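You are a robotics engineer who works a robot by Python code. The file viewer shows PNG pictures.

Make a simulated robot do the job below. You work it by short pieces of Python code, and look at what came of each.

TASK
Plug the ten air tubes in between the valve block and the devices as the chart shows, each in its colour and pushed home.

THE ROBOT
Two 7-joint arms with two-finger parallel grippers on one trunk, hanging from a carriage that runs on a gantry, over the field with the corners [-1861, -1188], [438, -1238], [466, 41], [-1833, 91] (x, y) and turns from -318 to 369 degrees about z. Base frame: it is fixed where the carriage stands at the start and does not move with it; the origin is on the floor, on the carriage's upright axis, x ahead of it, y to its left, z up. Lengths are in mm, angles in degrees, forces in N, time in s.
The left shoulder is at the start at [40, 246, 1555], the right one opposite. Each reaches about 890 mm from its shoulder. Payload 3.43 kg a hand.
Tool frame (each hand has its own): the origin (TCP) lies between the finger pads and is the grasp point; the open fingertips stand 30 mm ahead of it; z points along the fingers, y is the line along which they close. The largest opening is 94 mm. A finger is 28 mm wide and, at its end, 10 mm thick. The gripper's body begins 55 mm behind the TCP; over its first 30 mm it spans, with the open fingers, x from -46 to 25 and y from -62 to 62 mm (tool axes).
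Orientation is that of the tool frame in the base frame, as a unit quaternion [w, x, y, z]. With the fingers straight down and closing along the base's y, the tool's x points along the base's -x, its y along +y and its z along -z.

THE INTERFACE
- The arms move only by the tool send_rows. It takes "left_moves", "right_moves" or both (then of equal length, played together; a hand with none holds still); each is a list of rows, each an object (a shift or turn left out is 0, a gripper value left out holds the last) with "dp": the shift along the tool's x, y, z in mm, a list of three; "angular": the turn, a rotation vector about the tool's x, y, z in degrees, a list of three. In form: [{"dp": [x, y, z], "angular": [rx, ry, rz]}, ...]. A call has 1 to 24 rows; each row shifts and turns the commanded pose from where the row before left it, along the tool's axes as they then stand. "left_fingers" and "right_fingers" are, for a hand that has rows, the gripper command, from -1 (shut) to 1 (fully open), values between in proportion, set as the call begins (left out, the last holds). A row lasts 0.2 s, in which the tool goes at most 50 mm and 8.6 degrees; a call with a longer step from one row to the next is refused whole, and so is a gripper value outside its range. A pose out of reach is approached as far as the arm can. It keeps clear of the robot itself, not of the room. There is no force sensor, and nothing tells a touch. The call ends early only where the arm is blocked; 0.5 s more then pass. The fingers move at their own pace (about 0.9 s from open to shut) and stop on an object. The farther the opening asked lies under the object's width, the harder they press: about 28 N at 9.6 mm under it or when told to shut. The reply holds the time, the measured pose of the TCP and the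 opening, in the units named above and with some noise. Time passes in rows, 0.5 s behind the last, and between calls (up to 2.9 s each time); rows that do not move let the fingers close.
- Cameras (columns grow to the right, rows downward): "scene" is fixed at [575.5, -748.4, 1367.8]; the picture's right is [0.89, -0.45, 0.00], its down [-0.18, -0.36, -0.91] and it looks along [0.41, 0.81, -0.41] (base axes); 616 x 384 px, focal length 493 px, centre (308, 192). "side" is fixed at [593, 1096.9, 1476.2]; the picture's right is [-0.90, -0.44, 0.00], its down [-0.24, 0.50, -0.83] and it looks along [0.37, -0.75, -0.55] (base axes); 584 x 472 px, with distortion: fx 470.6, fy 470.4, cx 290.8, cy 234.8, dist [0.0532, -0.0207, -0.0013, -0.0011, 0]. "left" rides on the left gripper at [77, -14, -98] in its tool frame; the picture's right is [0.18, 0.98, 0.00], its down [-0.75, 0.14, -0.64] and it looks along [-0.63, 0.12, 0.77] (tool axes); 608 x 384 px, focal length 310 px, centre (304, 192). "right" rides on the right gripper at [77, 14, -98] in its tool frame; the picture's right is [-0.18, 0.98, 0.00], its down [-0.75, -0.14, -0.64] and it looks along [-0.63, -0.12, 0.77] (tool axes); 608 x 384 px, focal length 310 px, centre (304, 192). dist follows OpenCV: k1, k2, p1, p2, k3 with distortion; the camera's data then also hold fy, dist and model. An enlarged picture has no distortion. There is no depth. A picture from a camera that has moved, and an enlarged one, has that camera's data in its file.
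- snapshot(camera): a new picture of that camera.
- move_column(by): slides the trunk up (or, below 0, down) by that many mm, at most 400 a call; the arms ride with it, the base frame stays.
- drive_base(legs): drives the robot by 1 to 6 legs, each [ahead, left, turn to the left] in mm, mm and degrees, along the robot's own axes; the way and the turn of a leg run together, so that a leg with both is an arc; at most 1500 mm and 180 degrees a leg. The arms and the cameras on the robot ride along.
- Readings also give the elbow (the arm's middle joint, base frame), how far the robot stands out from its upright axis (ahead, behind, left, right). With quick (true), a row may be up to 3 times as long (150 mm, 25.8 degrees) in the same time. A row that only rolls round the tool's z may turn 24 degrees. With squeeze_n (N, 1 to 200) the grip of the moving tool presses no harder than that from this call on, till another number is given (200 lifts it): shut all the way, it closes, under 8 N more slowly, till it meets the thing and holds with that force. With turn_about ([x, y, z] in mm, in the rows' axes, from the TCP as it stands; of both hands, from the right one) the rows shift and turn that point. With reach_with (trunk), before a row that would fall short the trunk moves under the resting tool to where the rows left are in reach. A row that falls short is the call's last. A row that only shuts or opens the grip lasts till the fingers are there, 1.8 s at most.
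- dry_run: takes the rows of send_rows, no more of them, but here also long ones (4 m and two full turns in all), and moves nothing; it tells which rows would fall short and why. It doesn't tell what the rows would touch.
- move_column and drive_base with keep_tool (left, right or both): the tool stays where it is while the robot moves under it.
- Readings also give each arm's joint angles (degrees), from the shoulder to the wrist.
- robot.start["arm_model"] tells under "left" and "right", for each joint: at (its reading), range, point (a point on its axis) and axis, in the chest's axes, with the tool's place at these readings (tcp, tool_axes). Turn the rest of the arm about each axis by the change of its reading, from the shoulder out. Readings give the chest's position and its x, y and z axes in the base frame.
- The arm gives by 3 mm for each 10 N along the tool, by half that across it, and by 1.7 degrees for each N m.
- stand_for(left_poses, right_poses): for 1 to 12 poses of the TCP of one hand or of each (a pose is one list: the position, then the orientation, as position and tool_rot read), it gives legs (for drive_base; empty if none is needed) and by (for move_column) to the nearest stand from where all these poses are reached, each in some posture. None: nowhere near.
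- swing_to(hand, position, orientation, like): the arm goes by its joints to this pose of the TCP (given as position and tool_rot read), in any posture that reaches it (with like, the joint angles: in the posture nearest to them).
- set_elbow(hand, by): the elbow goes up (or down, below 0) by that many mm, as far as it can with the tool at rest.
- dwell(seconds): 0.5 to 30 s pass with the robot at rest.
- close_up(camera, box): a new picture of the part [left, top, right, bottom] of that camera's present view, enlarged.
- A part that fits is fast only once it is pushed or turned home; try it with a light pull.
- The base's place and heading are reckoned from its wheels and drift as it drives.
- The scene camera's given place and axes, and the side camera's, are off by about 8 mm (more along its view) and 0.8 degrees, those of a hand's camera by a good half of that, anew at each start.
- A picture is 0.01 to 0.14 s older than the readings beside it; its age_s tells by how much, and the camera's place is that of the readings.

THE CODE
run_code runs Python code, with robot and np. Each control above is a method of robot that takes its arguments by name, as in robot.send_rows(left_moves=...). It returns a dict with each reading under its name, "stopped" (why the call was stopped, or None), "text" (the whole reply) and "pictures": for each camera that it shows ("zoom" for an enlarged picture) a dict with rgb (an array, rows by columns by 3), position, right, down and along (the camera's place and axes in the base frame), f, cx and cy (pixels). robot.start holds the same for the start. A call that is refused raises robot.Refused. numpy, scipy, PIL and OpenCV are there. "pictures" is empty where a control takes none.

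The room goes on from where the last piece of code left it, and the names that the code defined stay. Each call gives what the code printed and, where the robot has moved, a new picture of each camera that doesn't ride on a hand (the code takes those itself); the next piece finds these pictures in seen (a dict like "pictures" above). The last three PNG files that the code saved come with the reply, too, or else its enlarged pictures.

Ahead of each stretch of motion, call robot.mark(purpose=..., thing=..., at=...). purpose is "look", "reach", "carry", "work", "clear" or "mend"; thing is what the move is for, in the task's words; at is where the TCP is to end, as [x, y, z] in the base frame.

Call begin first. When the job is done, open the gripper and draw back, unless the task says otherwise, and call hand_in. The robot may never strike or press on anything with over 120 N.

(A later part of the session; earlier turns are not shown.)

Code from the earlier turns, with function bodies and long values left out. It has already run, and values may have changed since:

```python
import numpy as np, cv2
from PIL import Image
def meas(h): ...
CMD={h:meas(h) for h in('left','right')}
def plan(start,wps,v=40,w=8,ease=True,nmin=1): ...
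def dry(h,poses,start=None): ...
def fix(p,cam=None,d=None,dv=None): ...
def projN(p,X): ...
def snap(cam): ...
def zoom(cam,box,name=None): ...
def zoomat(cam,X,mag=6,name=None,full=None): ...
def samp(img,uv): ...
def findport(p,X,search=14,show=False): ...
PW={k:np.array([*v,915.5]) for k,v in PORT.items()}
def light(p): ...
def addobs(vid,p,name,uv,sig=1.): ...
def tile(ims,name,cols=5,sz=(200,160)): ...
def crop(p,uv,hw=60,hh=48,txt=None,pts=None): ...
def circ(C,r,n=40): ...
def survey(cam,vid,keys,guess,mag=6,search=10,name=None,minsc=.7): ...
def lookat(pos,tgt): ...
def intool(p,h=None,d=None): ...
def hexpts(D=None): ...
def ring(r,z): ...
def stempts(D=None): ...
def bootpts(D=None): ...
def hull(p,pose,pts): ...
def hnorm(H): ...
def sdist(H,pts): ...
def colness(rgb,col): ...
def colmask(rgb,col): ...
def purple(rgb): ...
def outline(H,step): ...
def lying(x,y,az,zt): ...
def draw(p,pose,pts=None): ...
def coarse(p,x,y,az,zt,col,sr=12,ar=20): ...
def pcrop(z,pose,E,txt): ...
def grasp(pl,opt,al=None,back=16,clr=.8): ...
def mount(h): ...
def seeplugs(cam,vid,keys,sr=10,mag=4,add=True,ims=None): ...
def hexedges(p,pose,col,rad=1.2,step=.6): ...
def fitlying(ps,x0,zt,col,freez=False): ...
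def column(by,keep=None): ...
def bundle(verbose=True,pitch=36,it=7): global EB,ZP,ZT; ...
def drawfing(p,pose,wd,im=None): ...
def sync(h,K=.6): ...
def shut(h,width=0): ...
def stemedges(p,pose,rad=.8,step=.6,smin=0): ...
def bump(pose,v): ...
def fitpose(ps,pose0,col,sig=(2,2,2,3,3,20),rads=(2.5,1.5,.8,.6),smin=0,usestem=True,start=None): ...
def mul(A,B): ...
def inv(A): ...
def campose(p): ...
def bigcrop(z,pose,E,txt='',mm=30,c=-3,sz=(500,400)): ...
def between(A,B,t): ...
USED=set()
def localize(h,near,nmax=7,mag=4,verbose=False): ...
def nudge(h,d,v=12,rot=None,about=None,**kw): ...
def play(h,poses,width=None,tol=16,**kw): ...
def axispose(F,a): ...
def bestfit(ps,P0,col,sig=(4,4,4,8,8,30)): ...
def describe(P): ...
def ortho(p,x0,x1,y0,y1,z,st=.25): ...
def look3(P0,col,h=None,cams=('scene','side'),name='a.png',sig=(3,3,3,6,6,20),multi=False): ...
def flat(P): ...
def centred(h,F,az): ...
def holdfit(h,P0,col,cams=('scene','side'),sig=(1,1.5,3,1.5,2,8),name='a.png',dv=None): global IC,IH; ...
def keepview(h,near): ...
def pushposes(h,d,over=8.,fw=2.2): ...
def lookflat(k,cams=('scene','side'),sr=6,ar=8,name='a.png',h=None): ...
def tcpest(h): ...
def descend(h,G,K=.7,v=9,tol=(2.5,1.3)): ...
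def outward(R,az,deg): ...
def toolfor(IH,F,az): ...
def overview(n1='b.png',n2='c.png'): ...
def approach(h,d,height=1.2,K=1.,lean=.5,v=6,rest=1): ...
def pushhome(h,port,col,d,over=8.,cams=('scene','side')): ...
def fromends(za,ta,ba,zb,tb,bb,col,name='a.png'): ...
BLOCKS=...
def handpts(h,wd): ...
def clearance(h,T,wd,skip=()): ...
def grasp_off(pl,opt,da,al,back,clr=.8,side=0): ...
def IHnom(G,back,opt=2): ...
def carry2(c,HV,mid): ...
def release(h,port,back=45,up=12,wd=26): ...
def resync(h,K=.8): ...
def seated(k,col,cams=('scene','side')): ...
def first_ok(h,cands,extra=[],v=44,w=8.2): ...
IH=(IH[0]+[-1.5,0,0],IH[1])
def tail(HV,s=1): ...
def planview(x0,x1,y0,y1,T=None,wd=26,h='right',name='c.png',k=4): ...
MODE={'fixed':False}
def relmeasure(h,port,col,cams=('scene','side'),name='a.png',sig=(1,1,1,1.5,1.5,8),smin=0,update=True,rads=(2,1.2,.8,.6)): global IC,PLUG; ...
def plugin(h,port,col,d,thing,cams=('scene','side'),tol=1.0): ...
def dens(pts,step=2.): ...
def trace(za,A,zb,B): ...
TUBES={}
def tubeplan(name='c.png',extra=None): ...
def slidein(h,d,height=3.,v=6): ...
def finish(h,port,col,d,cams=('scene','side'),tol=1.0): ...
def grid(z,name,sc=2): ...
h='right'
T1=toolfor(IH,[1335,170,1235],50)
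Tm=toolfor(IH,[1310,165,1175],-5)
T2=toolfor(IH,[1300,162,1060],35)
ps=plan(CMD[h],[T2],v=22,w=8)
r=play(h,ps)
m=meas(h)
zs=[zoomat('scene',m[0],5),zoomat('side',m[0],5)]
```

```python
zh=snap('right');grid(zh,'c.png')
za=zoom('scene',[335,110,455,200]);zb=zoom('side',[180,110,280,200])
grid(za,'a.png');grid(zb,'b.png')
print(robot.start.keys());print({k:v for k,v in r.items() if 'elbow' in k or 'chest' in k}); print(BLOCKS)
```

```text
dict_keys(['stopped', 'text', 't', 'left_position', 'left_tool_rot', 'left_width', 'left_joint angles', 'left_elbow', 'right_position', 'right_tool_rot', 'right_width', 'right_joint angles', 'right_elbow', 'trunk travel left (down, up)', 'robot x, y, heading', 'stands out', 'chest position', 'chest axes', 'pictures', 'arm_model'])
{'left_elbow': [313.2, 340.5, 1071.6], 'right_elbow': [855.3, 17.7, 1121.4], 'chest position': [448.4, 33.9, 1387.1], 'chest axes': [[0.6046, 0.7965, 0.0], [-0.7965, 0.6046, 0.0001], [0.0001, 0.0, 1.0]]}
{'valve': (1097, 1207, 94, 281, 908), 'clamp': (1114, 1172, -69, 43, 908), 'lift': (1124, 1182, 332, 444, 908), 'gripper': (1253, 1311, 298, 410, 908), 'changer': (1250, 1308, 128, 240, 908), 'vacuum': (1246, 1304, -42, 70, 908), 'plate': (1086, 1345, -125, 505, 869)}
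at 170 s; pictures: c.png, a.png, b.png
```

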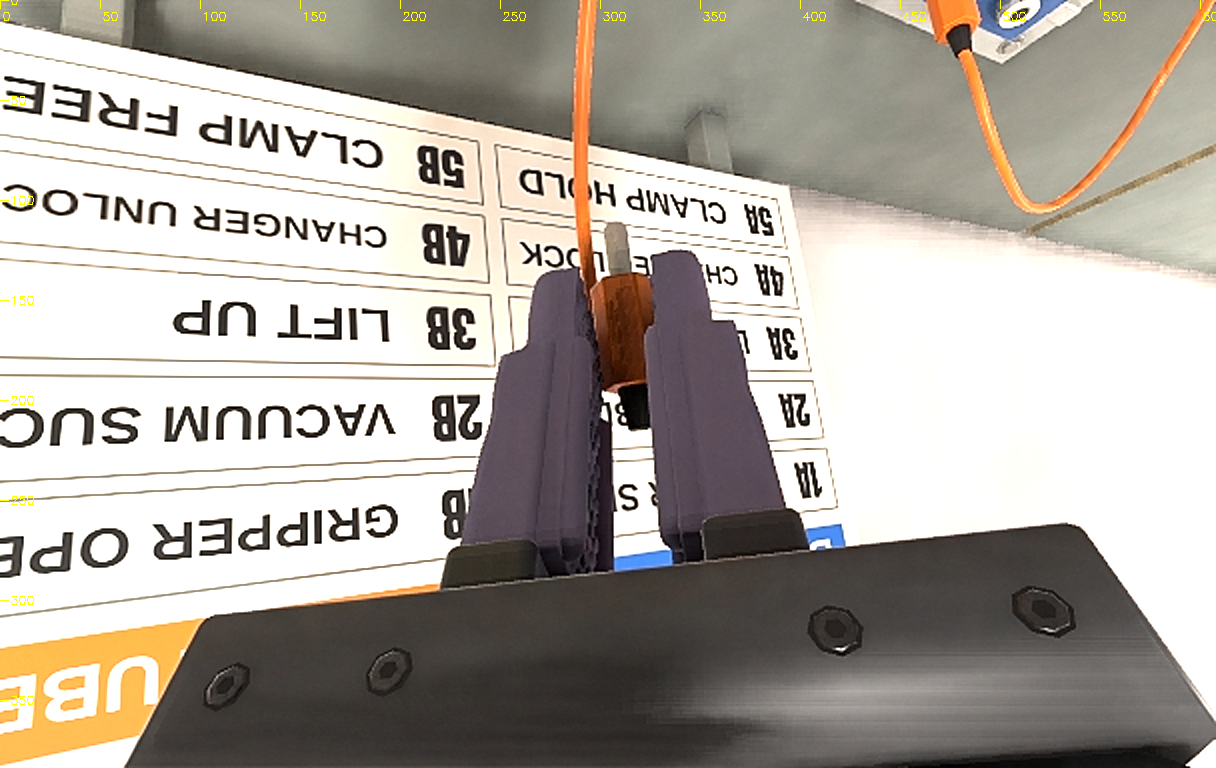

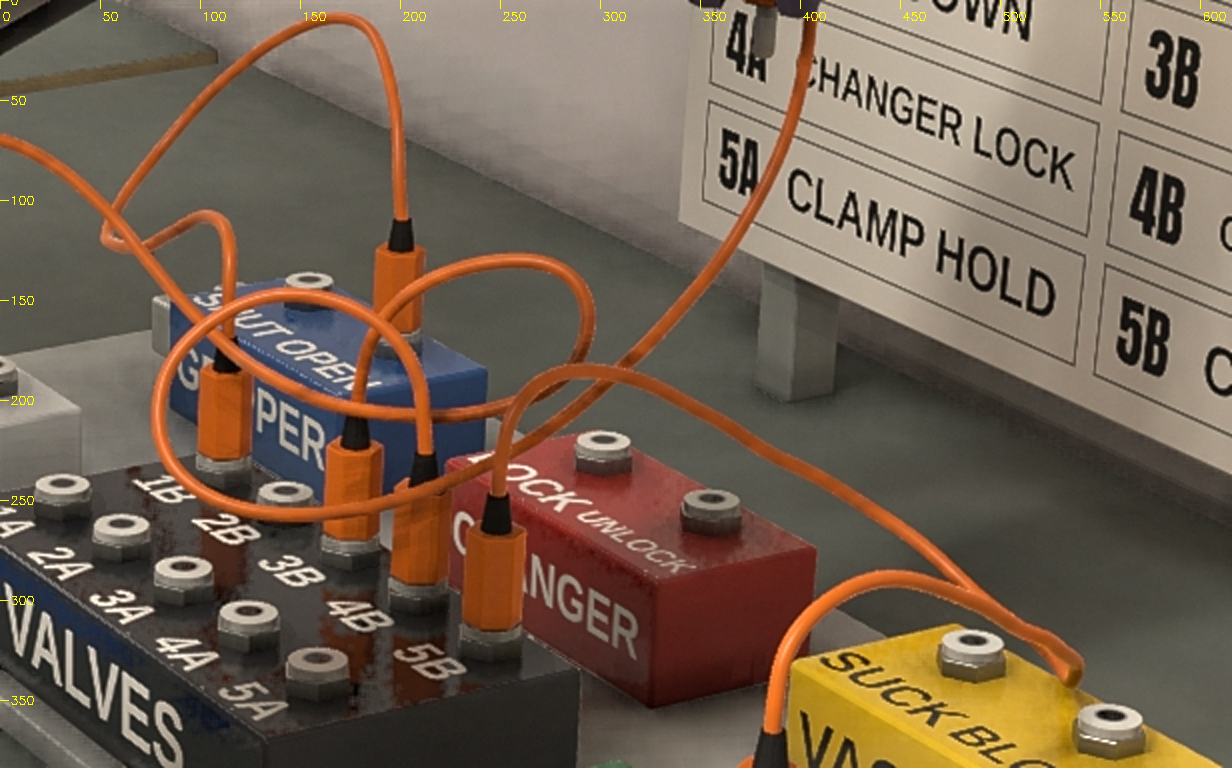

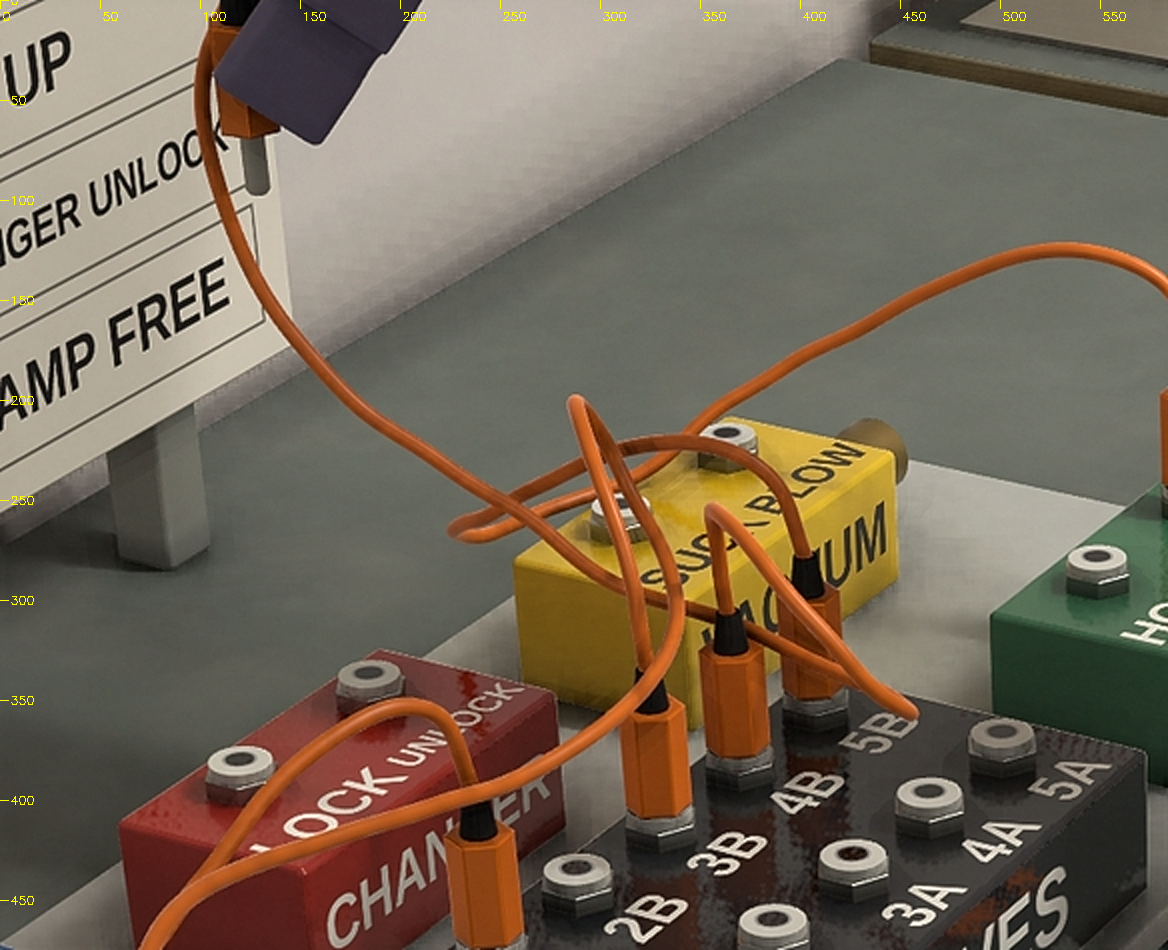

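```python
HV=toolfor(IH,PW['UNLOCK']+[4,-15,24],25);W1=toolfor(IH,PW['UNLOCK']+[14,-14,75],28)
print(clearance(h,HV,15));print(clearance(h,toolfor(IH,PW['UNLOCK'],25),26))
ps=plan(CMD[h],[W1,HV],v=20);print(len(ps),dry(h,ps+[toolfor(IH,PW['UNLOCK']+[0,0,-8],25)]))
robot.mark(purpose='carry',thing='orange plug of the 4B tube to CHANGER UNLOCK',at=HV[0].round(1).tolist())
r=play(h,ps+[ps[-1]]);print(r['right_elbow'])
d=relmeasure(h,'UNLOCK','o',sig=(2,2,2,2,2,8),rads=(3,1.5,.8,.6))
zoom('scene',[335,110,455,200],'b.png');zoom('side',[180,110,280,200],'c.png')
```

```text
tip- 35 changer; finger- 59 changer; tip+ 35 changer; finger+ 59 changer; body 53 4B; box 104 4B; wrist 88 5B; camera 44 5B
tip- 11 changer; finger- 35 changer; tip+ 11 changer; finger+ 35 changer; body 32 3B; box 84 4B; wrist 64 5B; camera 28 5B
7 every row is in reach
right t 172.2 at [1269.4  131.9  977.1] err [-1.57 -0.44  1.44] rot [0.17, 0.05, 0.13] w 14.8 q [20.2, 12.8, 34.4, 77.3, -9.9, -64.1, 1.5]
[823.3, -34.0, 1089.7]
  ports ['SUCK'] dv [-0.06 -1.23 -0.42] rms 0.03
  hand [  3.71 -18.52   9.13] fixed [  4.58 -17.81   9.57] all [  4.71 -18.01   9.89] shift [ 0.73 -1.22 -0.48  7.52 -1.21 14.05] [52, 16, 51] lean [ 4.72 -6.56]
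at 172 s; pictures: scene, side, a.png, b.png, c.png
```

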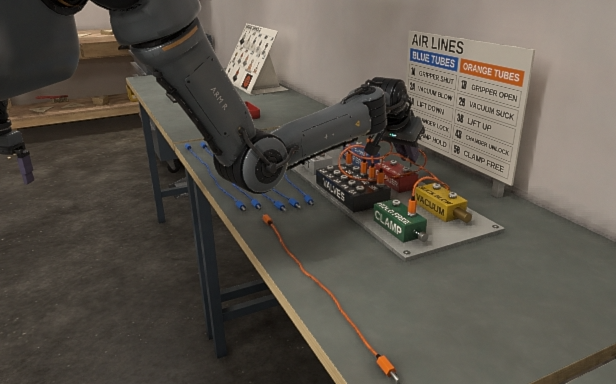

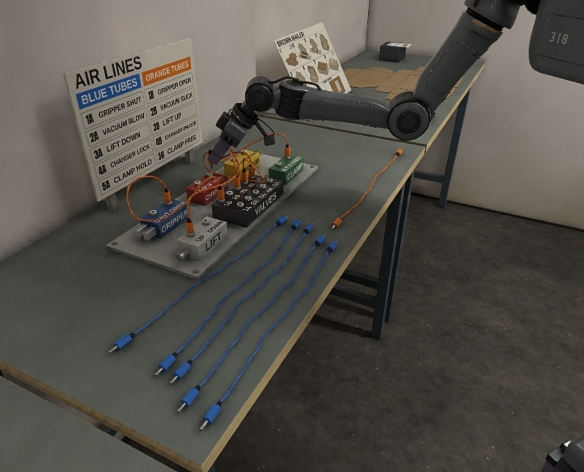

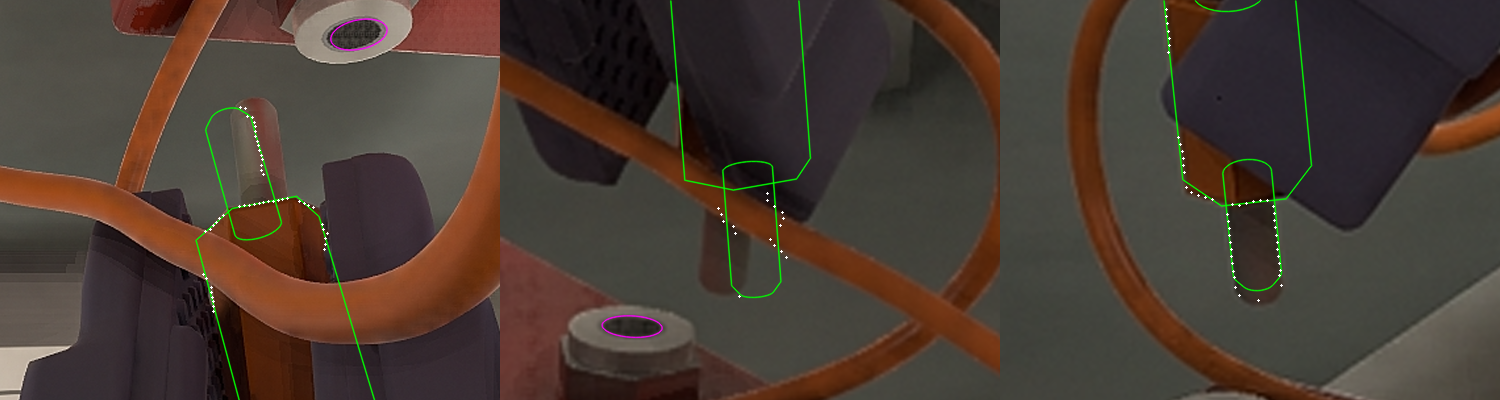

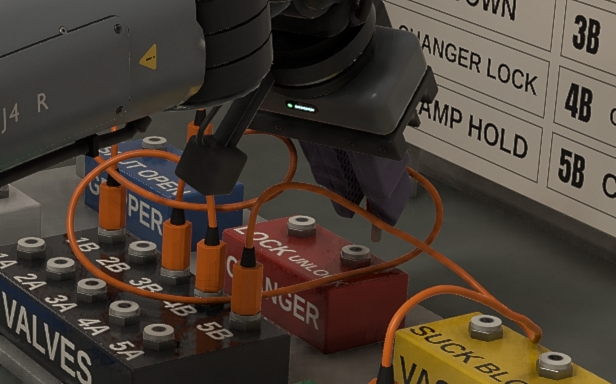

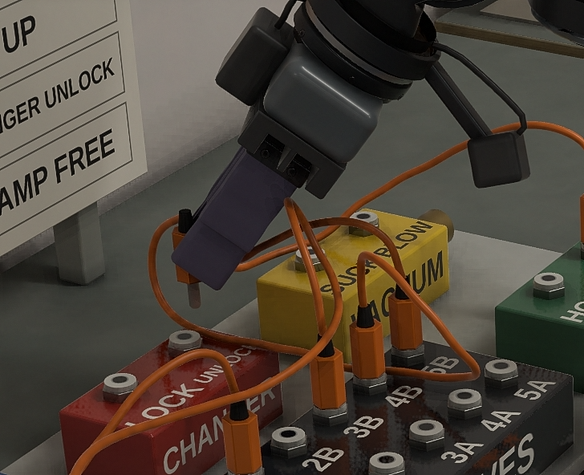

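```python
P0=mul(meas(h),IH);print(P0[0]+16*P0[1][:,2]-PW['UNLOCK'],np.degrees(P0[1][:2,2]))
dv,full,obs=localize(h,PW['UNLOCK'])
zh=fix(zoomat(h,P0[0],3,full=full),dv=dv);zs=[fix(zoomat(c,P0[0],6)) for c in ('scene','side')]
ims=[]
for z in [zh]+zs:
    im,q=bigcrop(z,P0,np.zeros((0,2)),c=4,mm=32);cv2.polylines(im,[((projN(q,circ(PW['UNLOCK'],3.7))-.5)*16).astype(np.int32)],True,(255,0,255),1,cv2.LINE_AA,4);ims.append(im)
tile(ims,'a.png',3,(500,400))
```

```text
[  2.04 -14.54   9.46] [ 0.09 -0.11]
  ports ['SUCK'] dv [-0.06 -1.23 -0.42] rms 0.03
at 172 s; pictures: a.png
```

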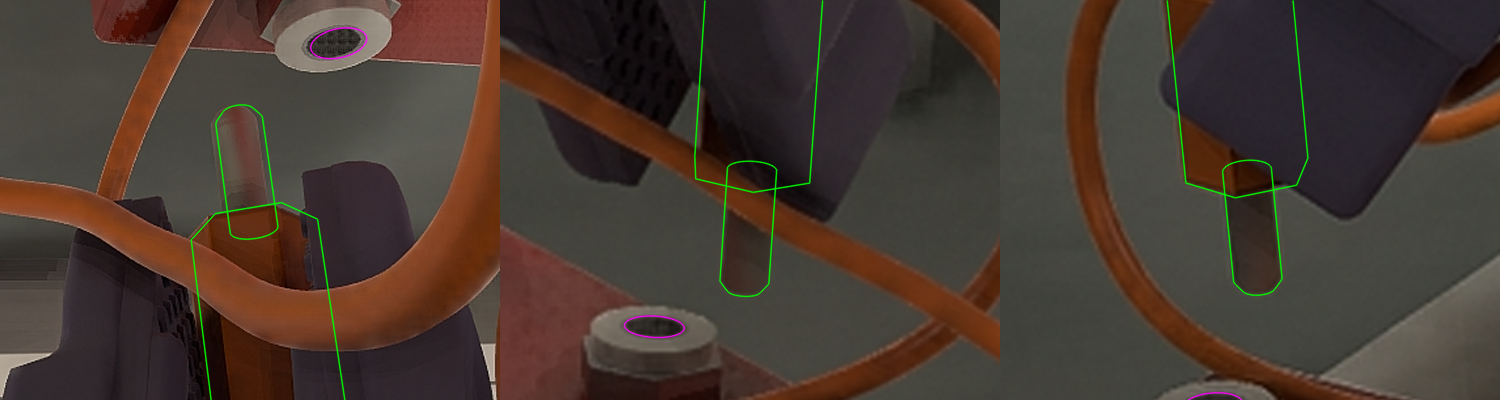

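```python
P,v,sd,E=fitpose([zh],P0,'o',sig=(.7,.7,.7,.4,.4,1),rads=(1,.8,.6));print(v)
IC=mul(inv(campose(zh)),P)
TIGHT=dict(sig=(.8,.8,1,.5,.5,1),rads=(1.2,.9,.6))
d=relmeasure(h,'UNLOCK','o',**TIGHT)
robot.mark(purpose='work',thing='orange plug into CHANGER UNLOCK',at=(meas(h)[0]+[-d[0],-d[1],-d[2]-16]).round(1).tolist())
if np.linalg.norm(d-[2,-14.5,9.5])<1.8:
    slidein(h,d,height=2.5)
    d=relmeasure(h,'UNLOCK','o',**TIGHT)
    zoom('scene',[335,110,455,200],'b.png');zoom('side',[180,110,280,200],'c.png')
```

```text
[-0.74 -0.81  0.24 -0.31  1.19  0.1 ]
  ports ['UNLOCK', 'SUCK'] dv [ 0.51 -0.91 -1.27] rms 0.04
  hand [  2.01 -14.65   9.74] fixed [  2.11 -14.61   9.77] all [  2.03 -14.64   9.78] shift [-0.14 -0.05  0.05 -0.09 -0.22 -0.14] [80, 34, 57] lean [-0.97 -0.11]
right t 173.3 at [1268.2  147.2  969.4] err [-0.41  0.86  1.19] rot [-0.16, 0.1, 0.13] w 14.8 q [20.3, 13.0, 31.5, 75.9, -7.7, -62.5, 2.0]
  ports ['SUCK'] dv [-0.74 -0.87 -1.02] rms 0.03
  hand [-2.43 -2.1   3.55] fixed [ 0.83 -0.91  3.06] all [ 0.63 -0.85  2.28] shift [ 0.32 -0.54  0.56 -4.3   0.67 -0.08] [48, 44, 53] lean [-2.88  3.27]
at 173 s; pictures: scene, side, a.png, b.png, c.png
```

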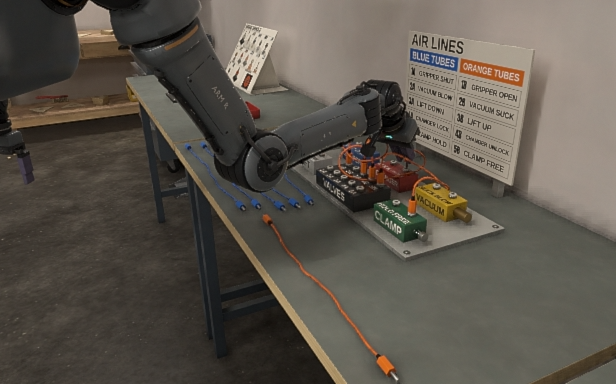

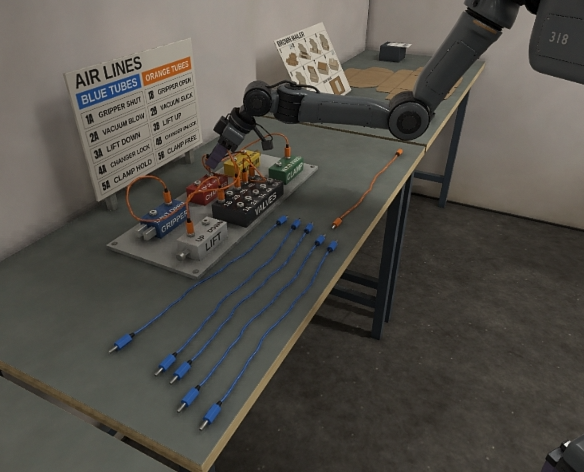

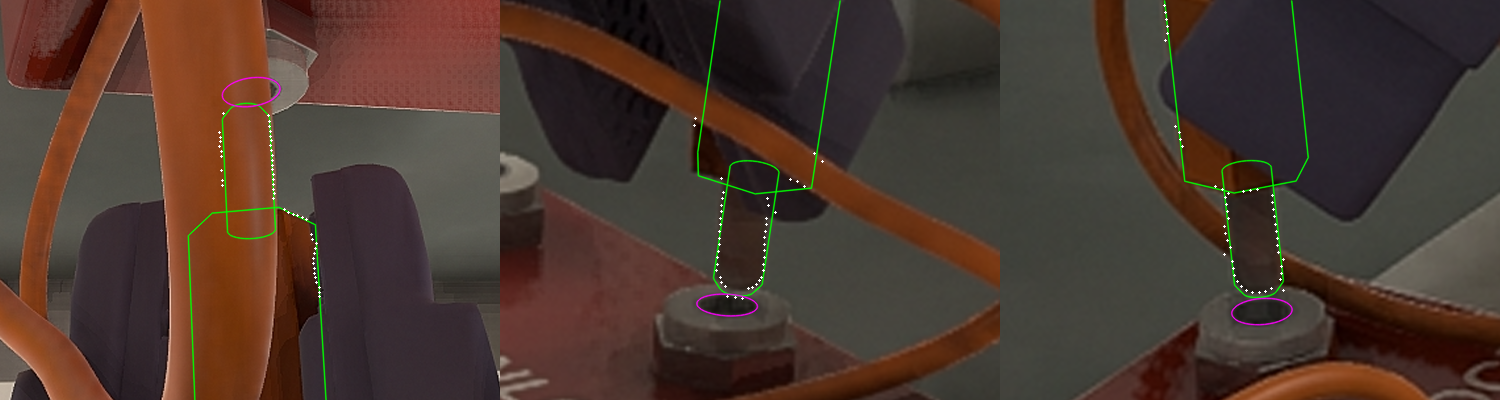

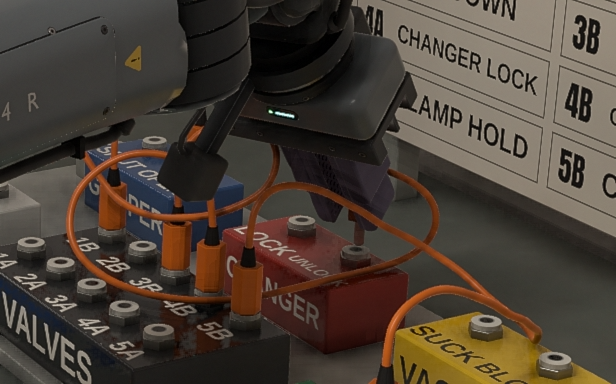

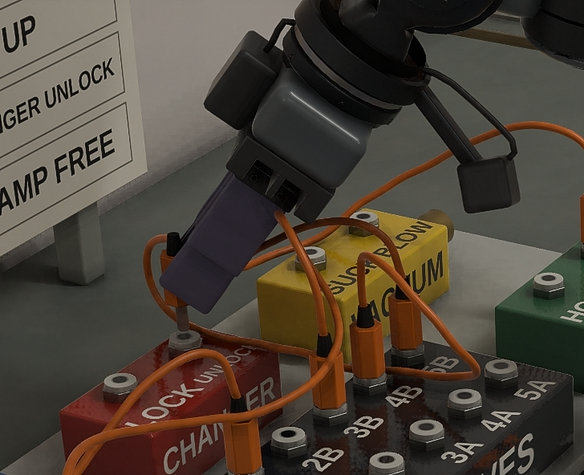

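```python
relmeasure_all=relmeasure
def relfix(h,port,col,cams=('scene','side'),name='a.png',sig=None,smin=0,update=True,rads=None):
    global PLUG,IH
    P0=mul(meas(h),IH);ps=[fix(zoomat(c,P0[0],6)) for c in cams]
    P,v,sd,E=fitpose(ps,P0,col,sig=(1.2,1.2,1.8,.5,.5,1.5),smin=smin,rads=(1.6,1.1,.8,.6));d=P[0]+16*P[1][:,2]-PW[port]
    print('  fixed',d,'shift',v,[len(e) for e in E],'lean',np.degrees(P[1][:2,2]))
    ims=[]
    for z,e in zip(ps,E):
        im,q=bigcrop(z,P,e,c=4,mm=32);cv2.polylines(im,[((projN(q,circ(PW[port],3.7))-.5)*16).astype(np.int32)],True,(255,0,255),1,cv2.LINE_AA,4);ims.append(im)
    tile(ims,name,len(ims),(500,400));PLUG=P
    return d
def relmeasure(h,port,col,**kw): return (relfix if MODE.get('nohand') else relmeasure_all)(h,port,col,**kw)
MODE['nohand']=True
d=relmeasure(h,'UNLOCK','o');d=relmeasure(h,'UNLOCK','o')
```

```text
fixed [ 0.94 -0.99  3.12] shift [ 0.76 -1.32 -1.26 -0.11  0.35 -0.05] [45, 49] lean [ 0.15 -0.43]
  fixed [ 0.94 -0.99  3.14] shift [ 0.76 -1.31 -1.28 -0.08  0.35 -0.07] [45, 49] lean [ 0.17 -0.46]
at 173 s; pictures: a.png
```

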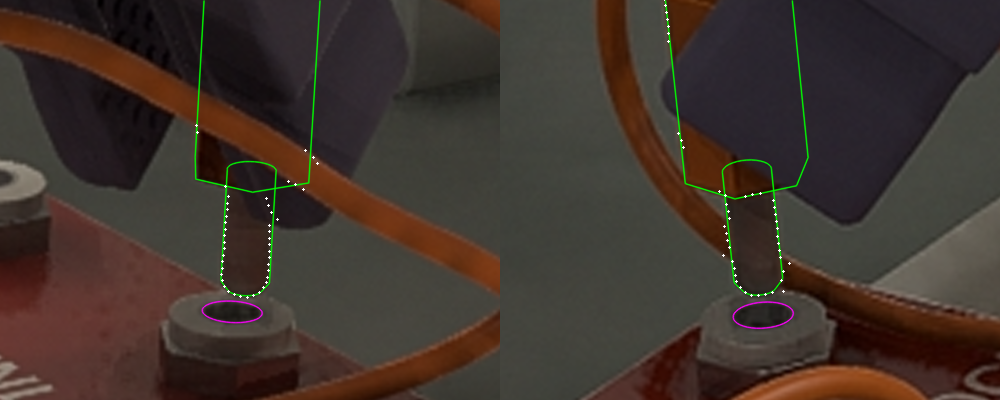

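```python
d=finish(h,'UNLOCK','o',d)
print(d,USED)
zoom('scene',[335,110,455,200],'b.png');zoom('side',[180,110,280,200],'c.png')
```

```text
right t 174.0 at [1268.6  147.4  967.7] err [0.88 0.12 1.43] rot [-0.16, 0.1, 0.13] w 14.8 q [20.3, 13.0, 31.3, 75.6, -7.5, -62.3, 2.0]
  fixed [0.42 0.36 1.43] shift [ 1.09  0.12 -1.28 -0.07  0.51  0.02] [42, 43] lean [ 0.02 -0.53]
right t 175.1 at [1267.   146.8  961.4] err [-0.34 -0.16  3.57] rot [0.43, -0.37, -0.2] w 14.8 q [19.7, 12.8, 31.4, 75.2, -7.2, -60.8, 2.1]
  entered: asked 8.4 went 5.9
  fixed [ 0.61  0.17 -5.17] shift [ 0.04 -0.37 -0.71 -0.02 -0.1   0.05] [7, 24] lean [1.07 0.25]
right t 176.3 at [1265.9  147.3  950.2] err [-1.44  0.34 11.2 ] rot [0.47, -0.73, -0.1] w 14.8 q [19.4, 12.7, 31.2, 73.7, -7.1, -58.4, 2.0]
  fixed [ -0.33   0.9  -15.72] shift [-0.17 -0.16 -1.22  0.02  0.77 -0.18] [6, 28] lean [ 0.65 -0.09]
right t 177.0 at [1266.2  147.5  950.5] err [-1.14  0.54  1.3 ] rot [0.28, -0.4, -0.13] w 14.8 q [19.6, 12.9, 31.1, 73.5, -6.9, -59.1, 2.1]
  fixed [ -0.03   0.35 -15.96] shift [-0.22 -0.82 -0.83  0.02  0.89 -0.19] [5, 27] lean [ 0.2  -0.32]
HOME UNLOCK
[ -0.03   0.35 -15.96] {'UNLOCK', 'OPEN', '3B', 'FREE', '5B', 'UP', '1B', '4B'}
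at 177 s; pictures: scene, side, a.png, b.png, c.png
```

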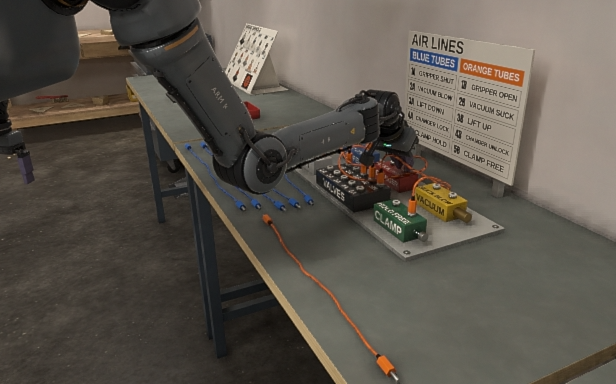

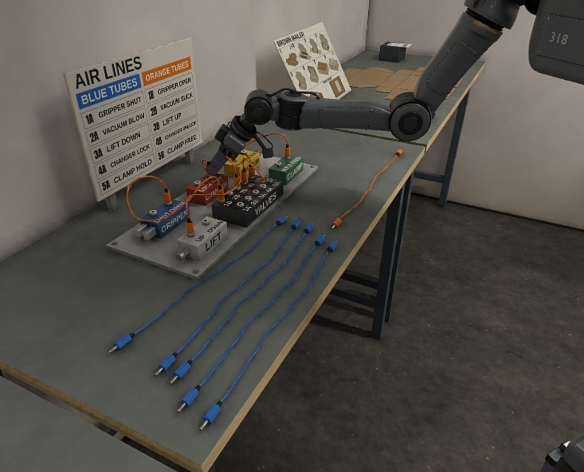

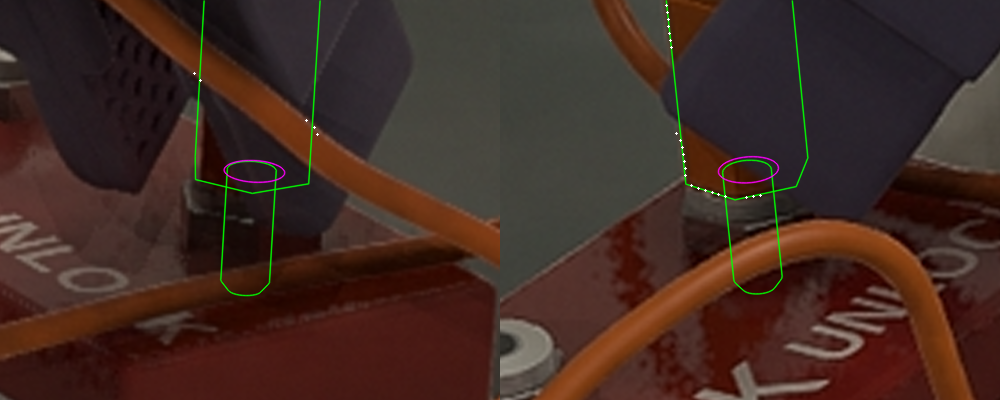

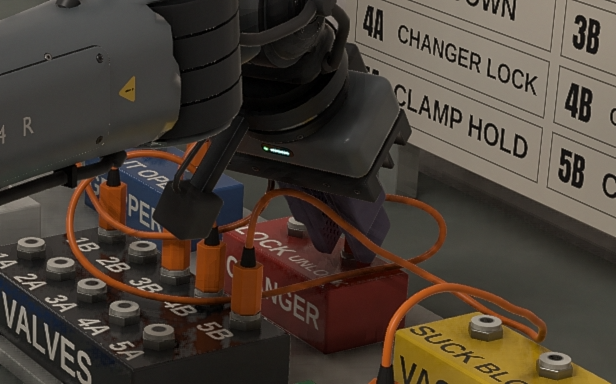

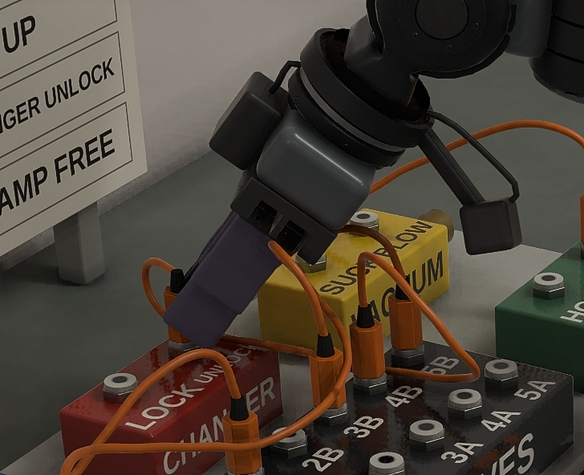

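```python
B=release(h,'UNLOCK',back=55,up=55,wd=26)
c=CMD[h];W=(c[0]-c[1][:,2]*25+[0,0,14],c[1])
r=play(h,plan(CMD[h],[W,B],v=25))
zoom('scene',[335,110,455,200],'b.png');zoom('side',[180,110,280,200],'c.png')
tile(seated('UNLOCK','o'),'a.png',2,(400,400))
```

```text
grip 177.8 25.6 [-1.94 -0.86  0.3 ]
right t 179.4 at [1234.5  131.8 1049.3] err [-2.51 -1.14  1.41] rot [0.18, -0.27, -0.29] w 25.5 q [18.4, 9.6, 34.6, 93.5, -10.4, -76.4, 2.6]
UNLOCK face above collar -0.18 (sd 0.14) xy [ 0.23 -0.06] lean [-0.12 -0.35]
at 180 s; pictures: scene, side, b.png, c.png, a.png
```

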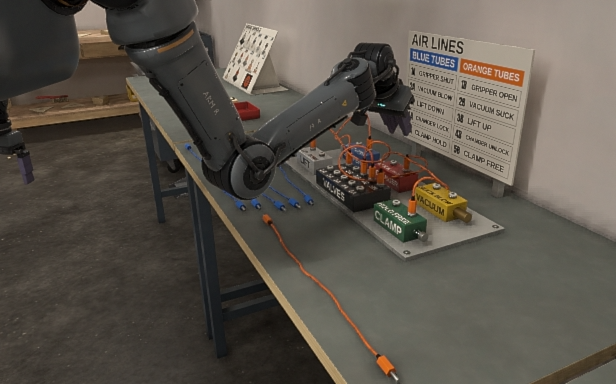

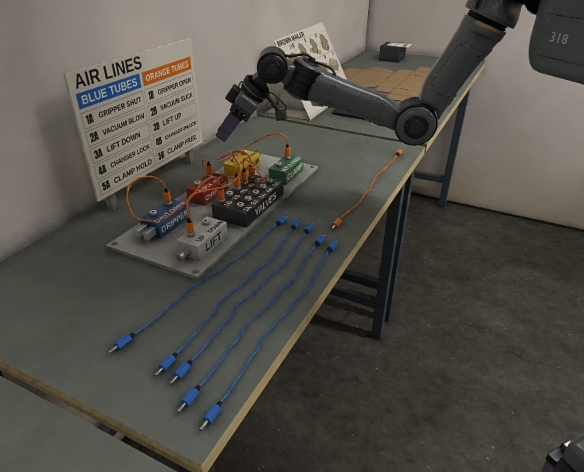

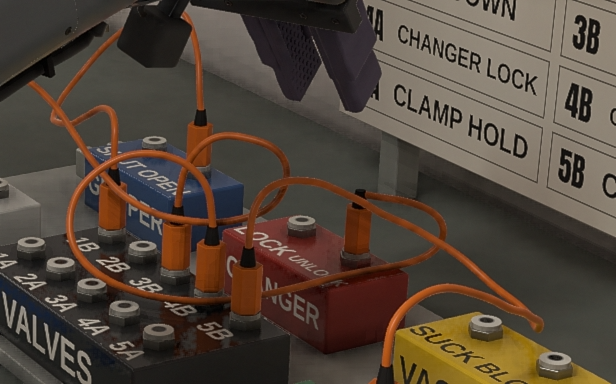

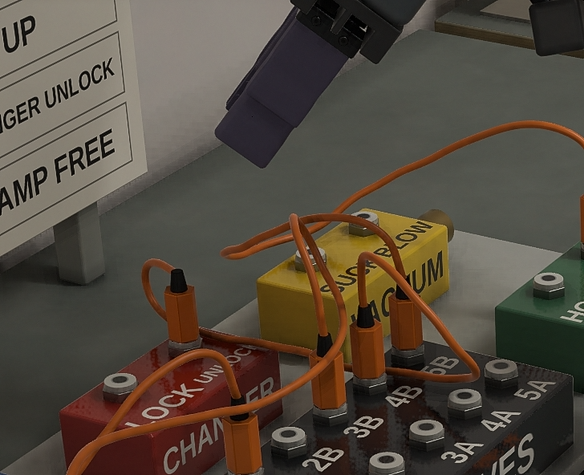

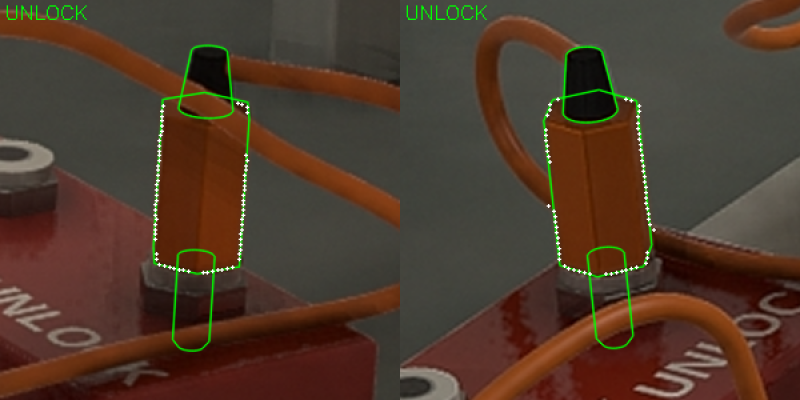

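```python
za=zoom('scene',[335,120,455,200]);zb=zoom('side',[190,120,280,200])
grid(za,'a.png');grid(zb,'b.png');zh=snap('right');grid(zh,'c.png')
```

```text
at 180 s; pictures: a.png, b.png, c.png
```

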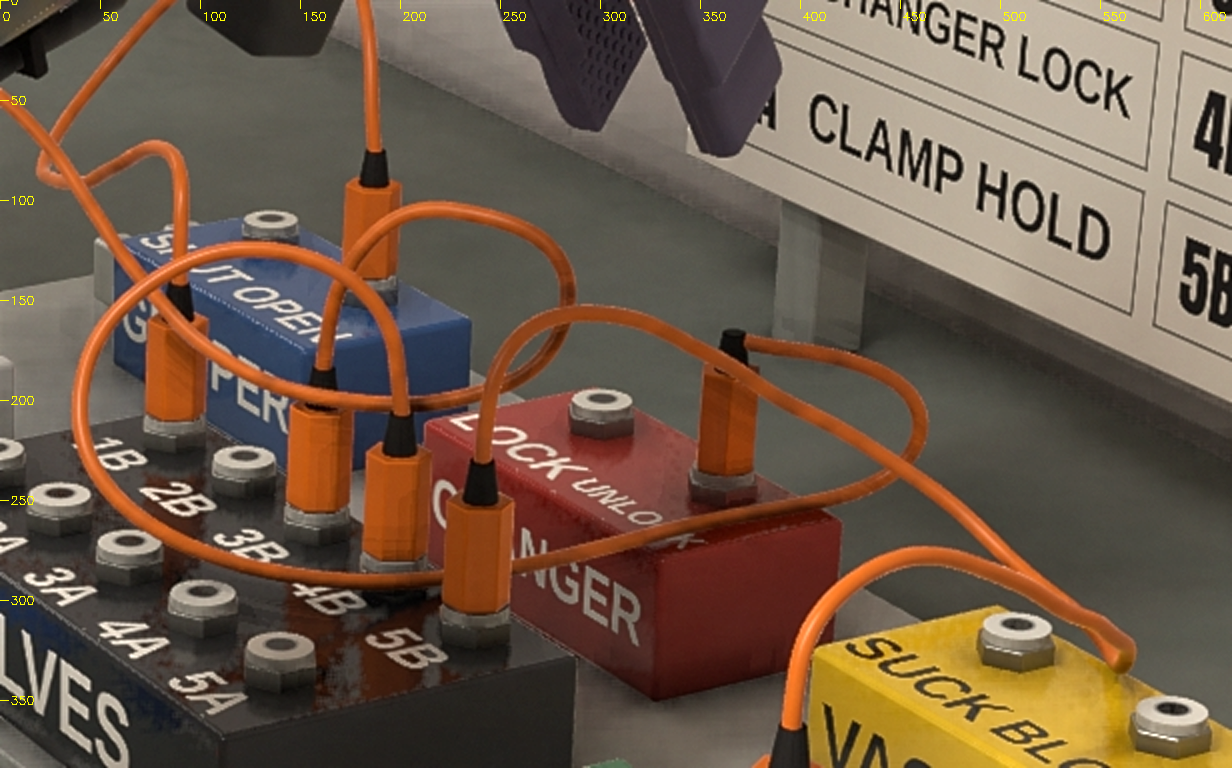

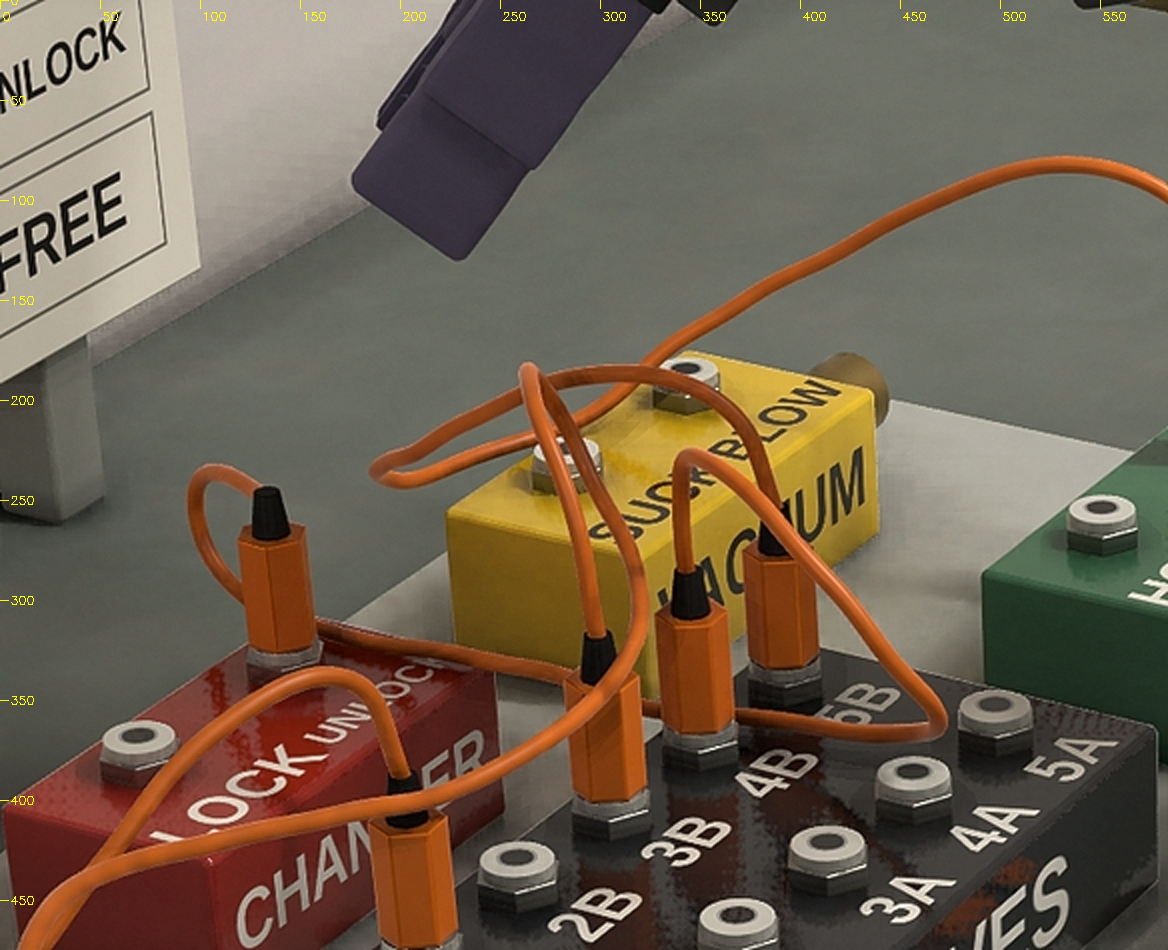

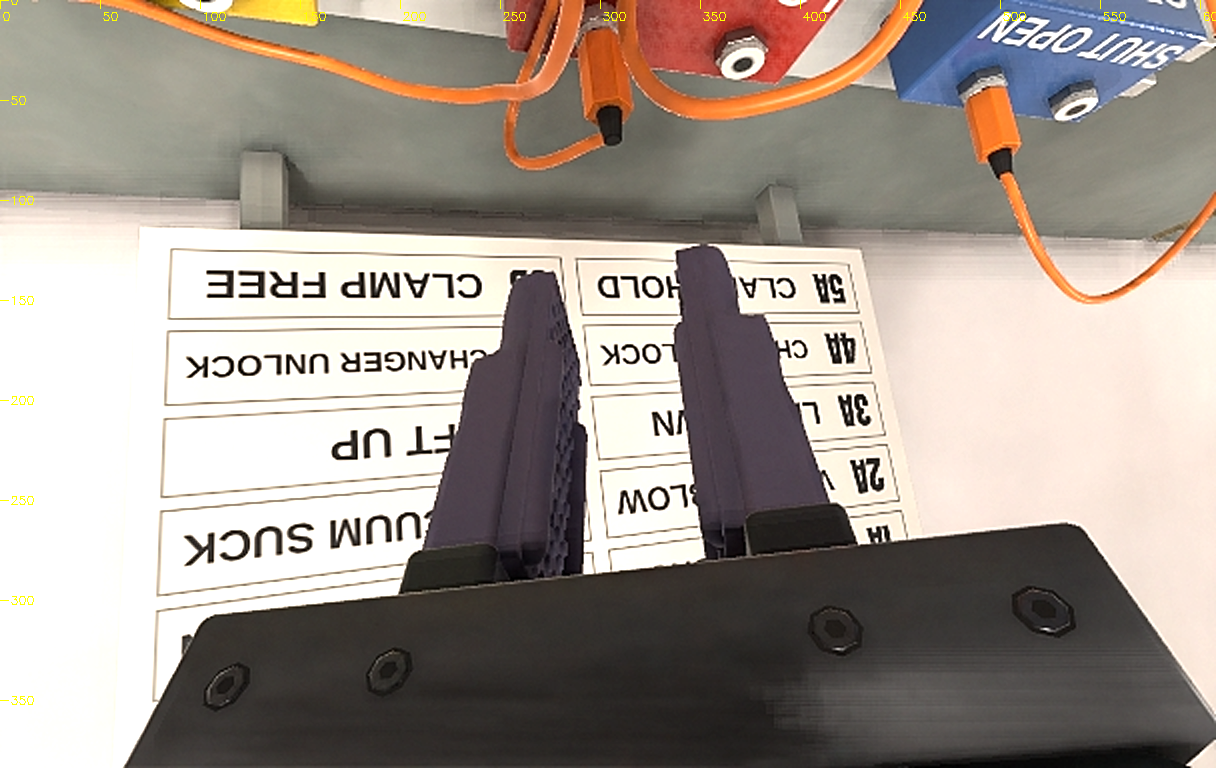

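```python
A=np.array([(401,412),(398,350),(378,300),(335,265),(270,248),(200,256),(140,288),(95,340),(78,410),(95,475),(145,525),(220,562),(310,579),(400,580),(520,565),(620,541),(720,520),(820,499),(890,476),(920,435),(905,388),(860,364),(800,350),(738,340)])/2
B=np.array([(685,570),(681,510),(681,470),(692,454),(720,468),(770,510),(830,582),(890,650),(930,695),(941,722),(915,733),(850,733),(745,716),(650,708),(570,672),(470,657),(380,641),(320,629),(240,595),(205,550),(194,505),(203,473),(230,474),(265,492)])/2
X=trace(fix(za),A,fix(zb),B);print(len(X)*4);TUBES['4B']=X
print(np.c_[X[::3,:2],X[::3,2]-ZP].round(0))
tubeplan('c.png')
```

```text
444
[[1183.  150.   38.]
 [1182.  152.   50.]
 [1180.  155.   61.]
 [1174.  160.   69.]
 [1167.  169.   73.]
 [1157.  176.   75.]
 [1146.  181.   73.]
 [1136.  185.   69.]
 [1126.  188.   62.]
 [1118.  187.   54.]
 [1112.  183.   44.]
 [1109.  177.   35.]
 [1110.  170.   25.]
 [1115.  162.   18.]
 [1122.  154.   13.]
 [1132.  150.    7.]
 [1143.  146.    3.]
 [1154.  143.    1.]
 [1166.  141.   -1.]
 [1178.  140.   -3.]
 [1189.  140.   -5.]
 [1201.  140.   -6.]
 [1213.  138.   -5.]
 [1225.  136.   -4.]
 [1237.  136.   -4.]
 [1249.  138.   -5.]
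 [1261.  138.   -6.]
 [1273.  139.   -6.]
 [1285.  139.   -6.]
 [1297.  138.   -6.]
 [1309.  136.   -5.]
 [1319.  133.   -2.]
 [1326.  131.    7.]
 [1325.  132.   19.]
 [1317.  137.   26.]
 [1307.  143.   30.]
 [1297.  149.   32.]]
at 180 s; pictures: c.png
```

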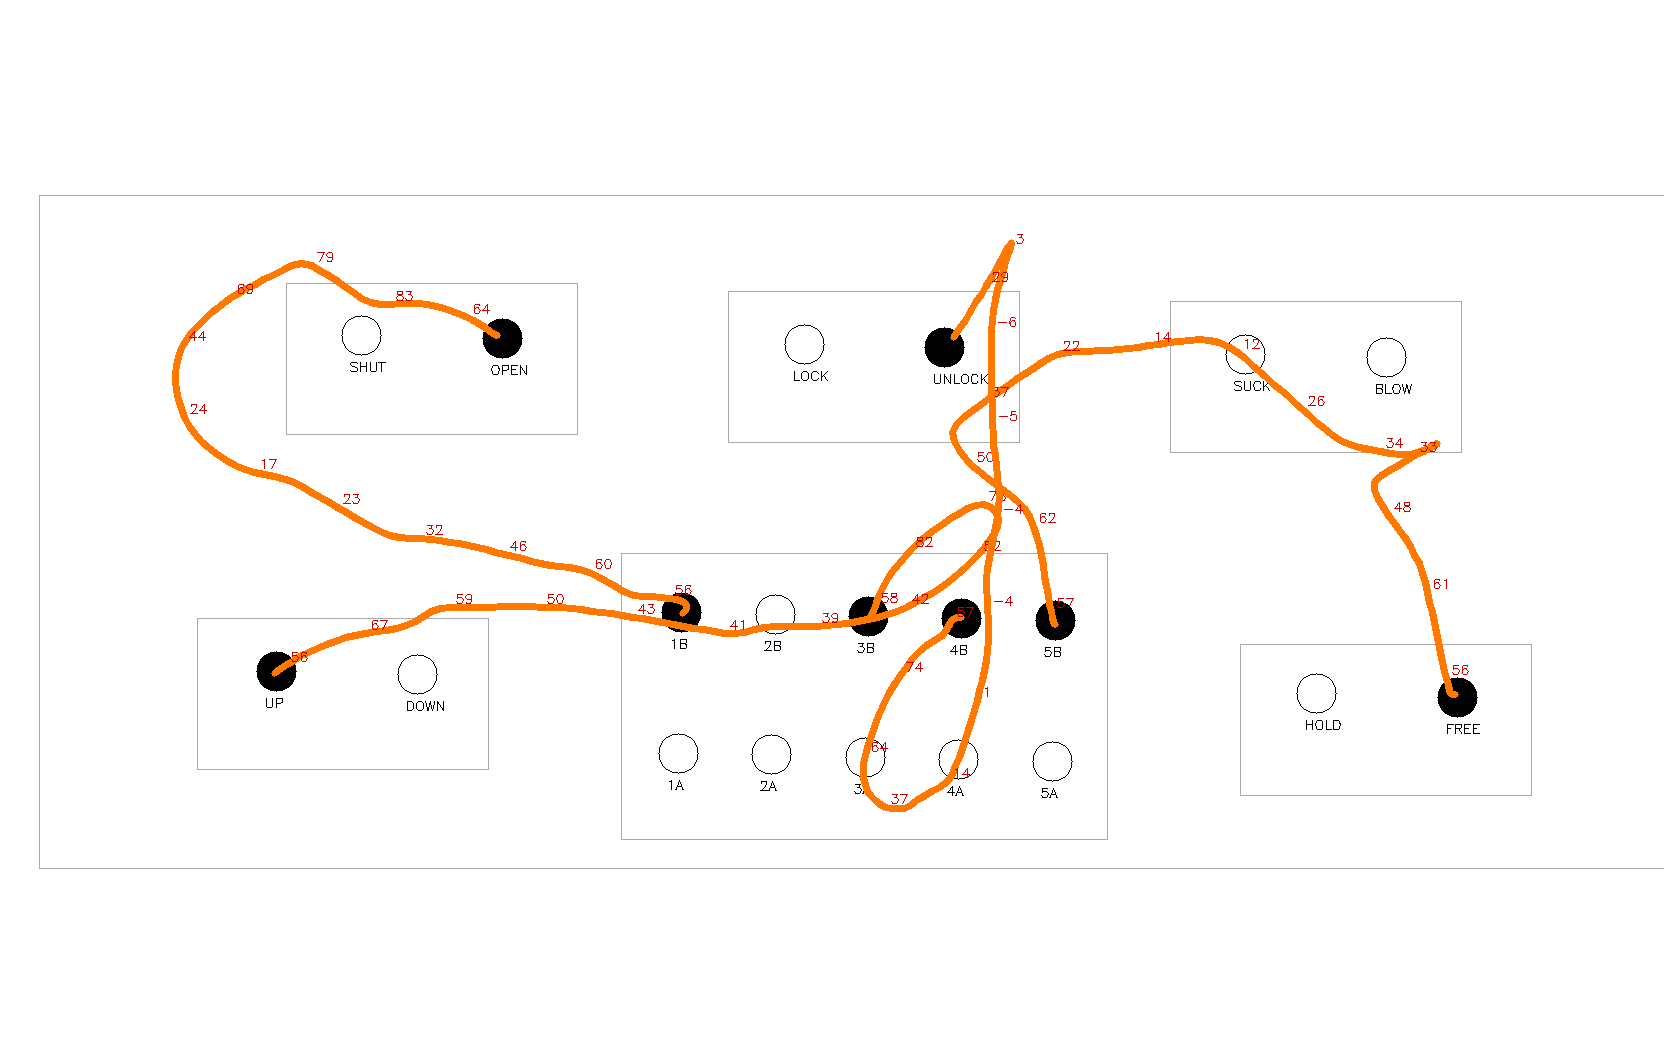

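```python
A3=np.array([(324,368),(330,310),(345,262),(385,222),(440,208),(500,220),(548,250),(568,295),(552,345),(510,380),(450,398),(390,403),(320,398),(250,375),(200,340),(160,295)])/2
B3=np.array([(598,635),(590,570),(572,490),(548,430),(530,390),(528,368),(545,390),(580,450),(615,510),(637,570),(634,640),(605,690),(550,742),(470,785),(400,802),(330,815)])/2
X3=trace(fix(za),A3,fix(zb),B3);print(np.c_[X3[::3,:2],X3[::3,2]-ZP].round(0).tolist())
A5=np.array([(483,462),(490,400),(510,348),(550,318),(600,313),(660,330),(730,367),(800,405),(870,445),(940,495),(1010,555),(1060,600),(1100,640),(1122,665)])/2
B5=np.array([(775,510),(762,455),(735,412),(690,382),(630,372),(560,380),(500,402),(440,435),(395,460),(377,470),(395,482),(440,468),(500,447),(560,428)])/2
X5=trace(fix(za),A5,fix(zb),B5);print(np.c_[X5[::3,:2],X5[::3,2]-ZP].round(0).tolist())
dv,full,obs=localize(h,PW['LOCK']);z=fix(zh,dv=dv);im=cv2.resize(zh['rgb'],None,fx=2,fy=2)
for X,c in((X3,(0,255,0)),(X5,(255,0,255)),(TUBES['4B'],(0,0,255))):
    for x in X[::2]:
        u=projN(z,x)*2
        if abs(u).max()<3000: cv2.circle(im,(int(u[0]),int(u[1])),2,c,-1)
Image.fromarray(im[:260]).save('a.png')
```

```text
[[1183.0, 186.0, 38.0], [1184.0, 186.0, 50.0], [1187.0, 185.0, 61.0], [1193.0, 181.0, 71.0], [1201.0, 175.0, 77.0], [1209.0, 166.0, 78.0], [1216.0, 156.0, 77.0], [1221.0, 147.0, 72.0], [1222.0, 139.0, 63.0], [1217.0, 137.0, 52.0], [1209.0, 140.0, 44.0], [1200.0, 146.0, 39.0], [1193.0, 155.0, 36.0], [1186.0, 165.0, 33.0], [1181.0, 175.0, 31.0], [1178.0, 187.0, 30.0], [1175.0, 199.0, 29.0], [1173.0, 210.0, 30.0], [1176.0, 221.0, 28.0], [1182.0, 231.0, 24.0], [1181.0, 242.0, 27.0], [1181.0, 254.0, 30.0], [1184.0, 265.0, 32.0]]
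[[1182.0, 114.0, 37.0], [1184.0, 116.0, 49.0], [1189.0, 118.0, 59.0], [1199.0, 120.0, 65.0], [1211.0, 122.0, 65.0], [1223.0, 123.0, 62.0], [1234.0, 121.0, 58.0], [1244.0, 117.0, 52.0], [1252.0, 111.0, 47.0], [1261.0, 111.0, 41.0], [1269.0, 119.0, 36.0], [1277.0, 123.0, 31.0], [1285.0, 115.0, 26.0], [1291.0, 107.0, 21.0], [1298.0, 98.0, 15.0], [1304.0, 90.0, 9.0], [1308.0, 80.0, 3.0], [1311.0, 70.0, -2.0], [1310.0, 59.0, -4.0], [1305.0, 49.0, -3.0], [1303.0, 37.0, -5.0], [1300.0, 25.0, -6.0]]
  ports ['LOCK', 'SHUT'] dv [-1.07  0.13 -0.33] rms 0.09
at 180 s; pictures: a.png
```

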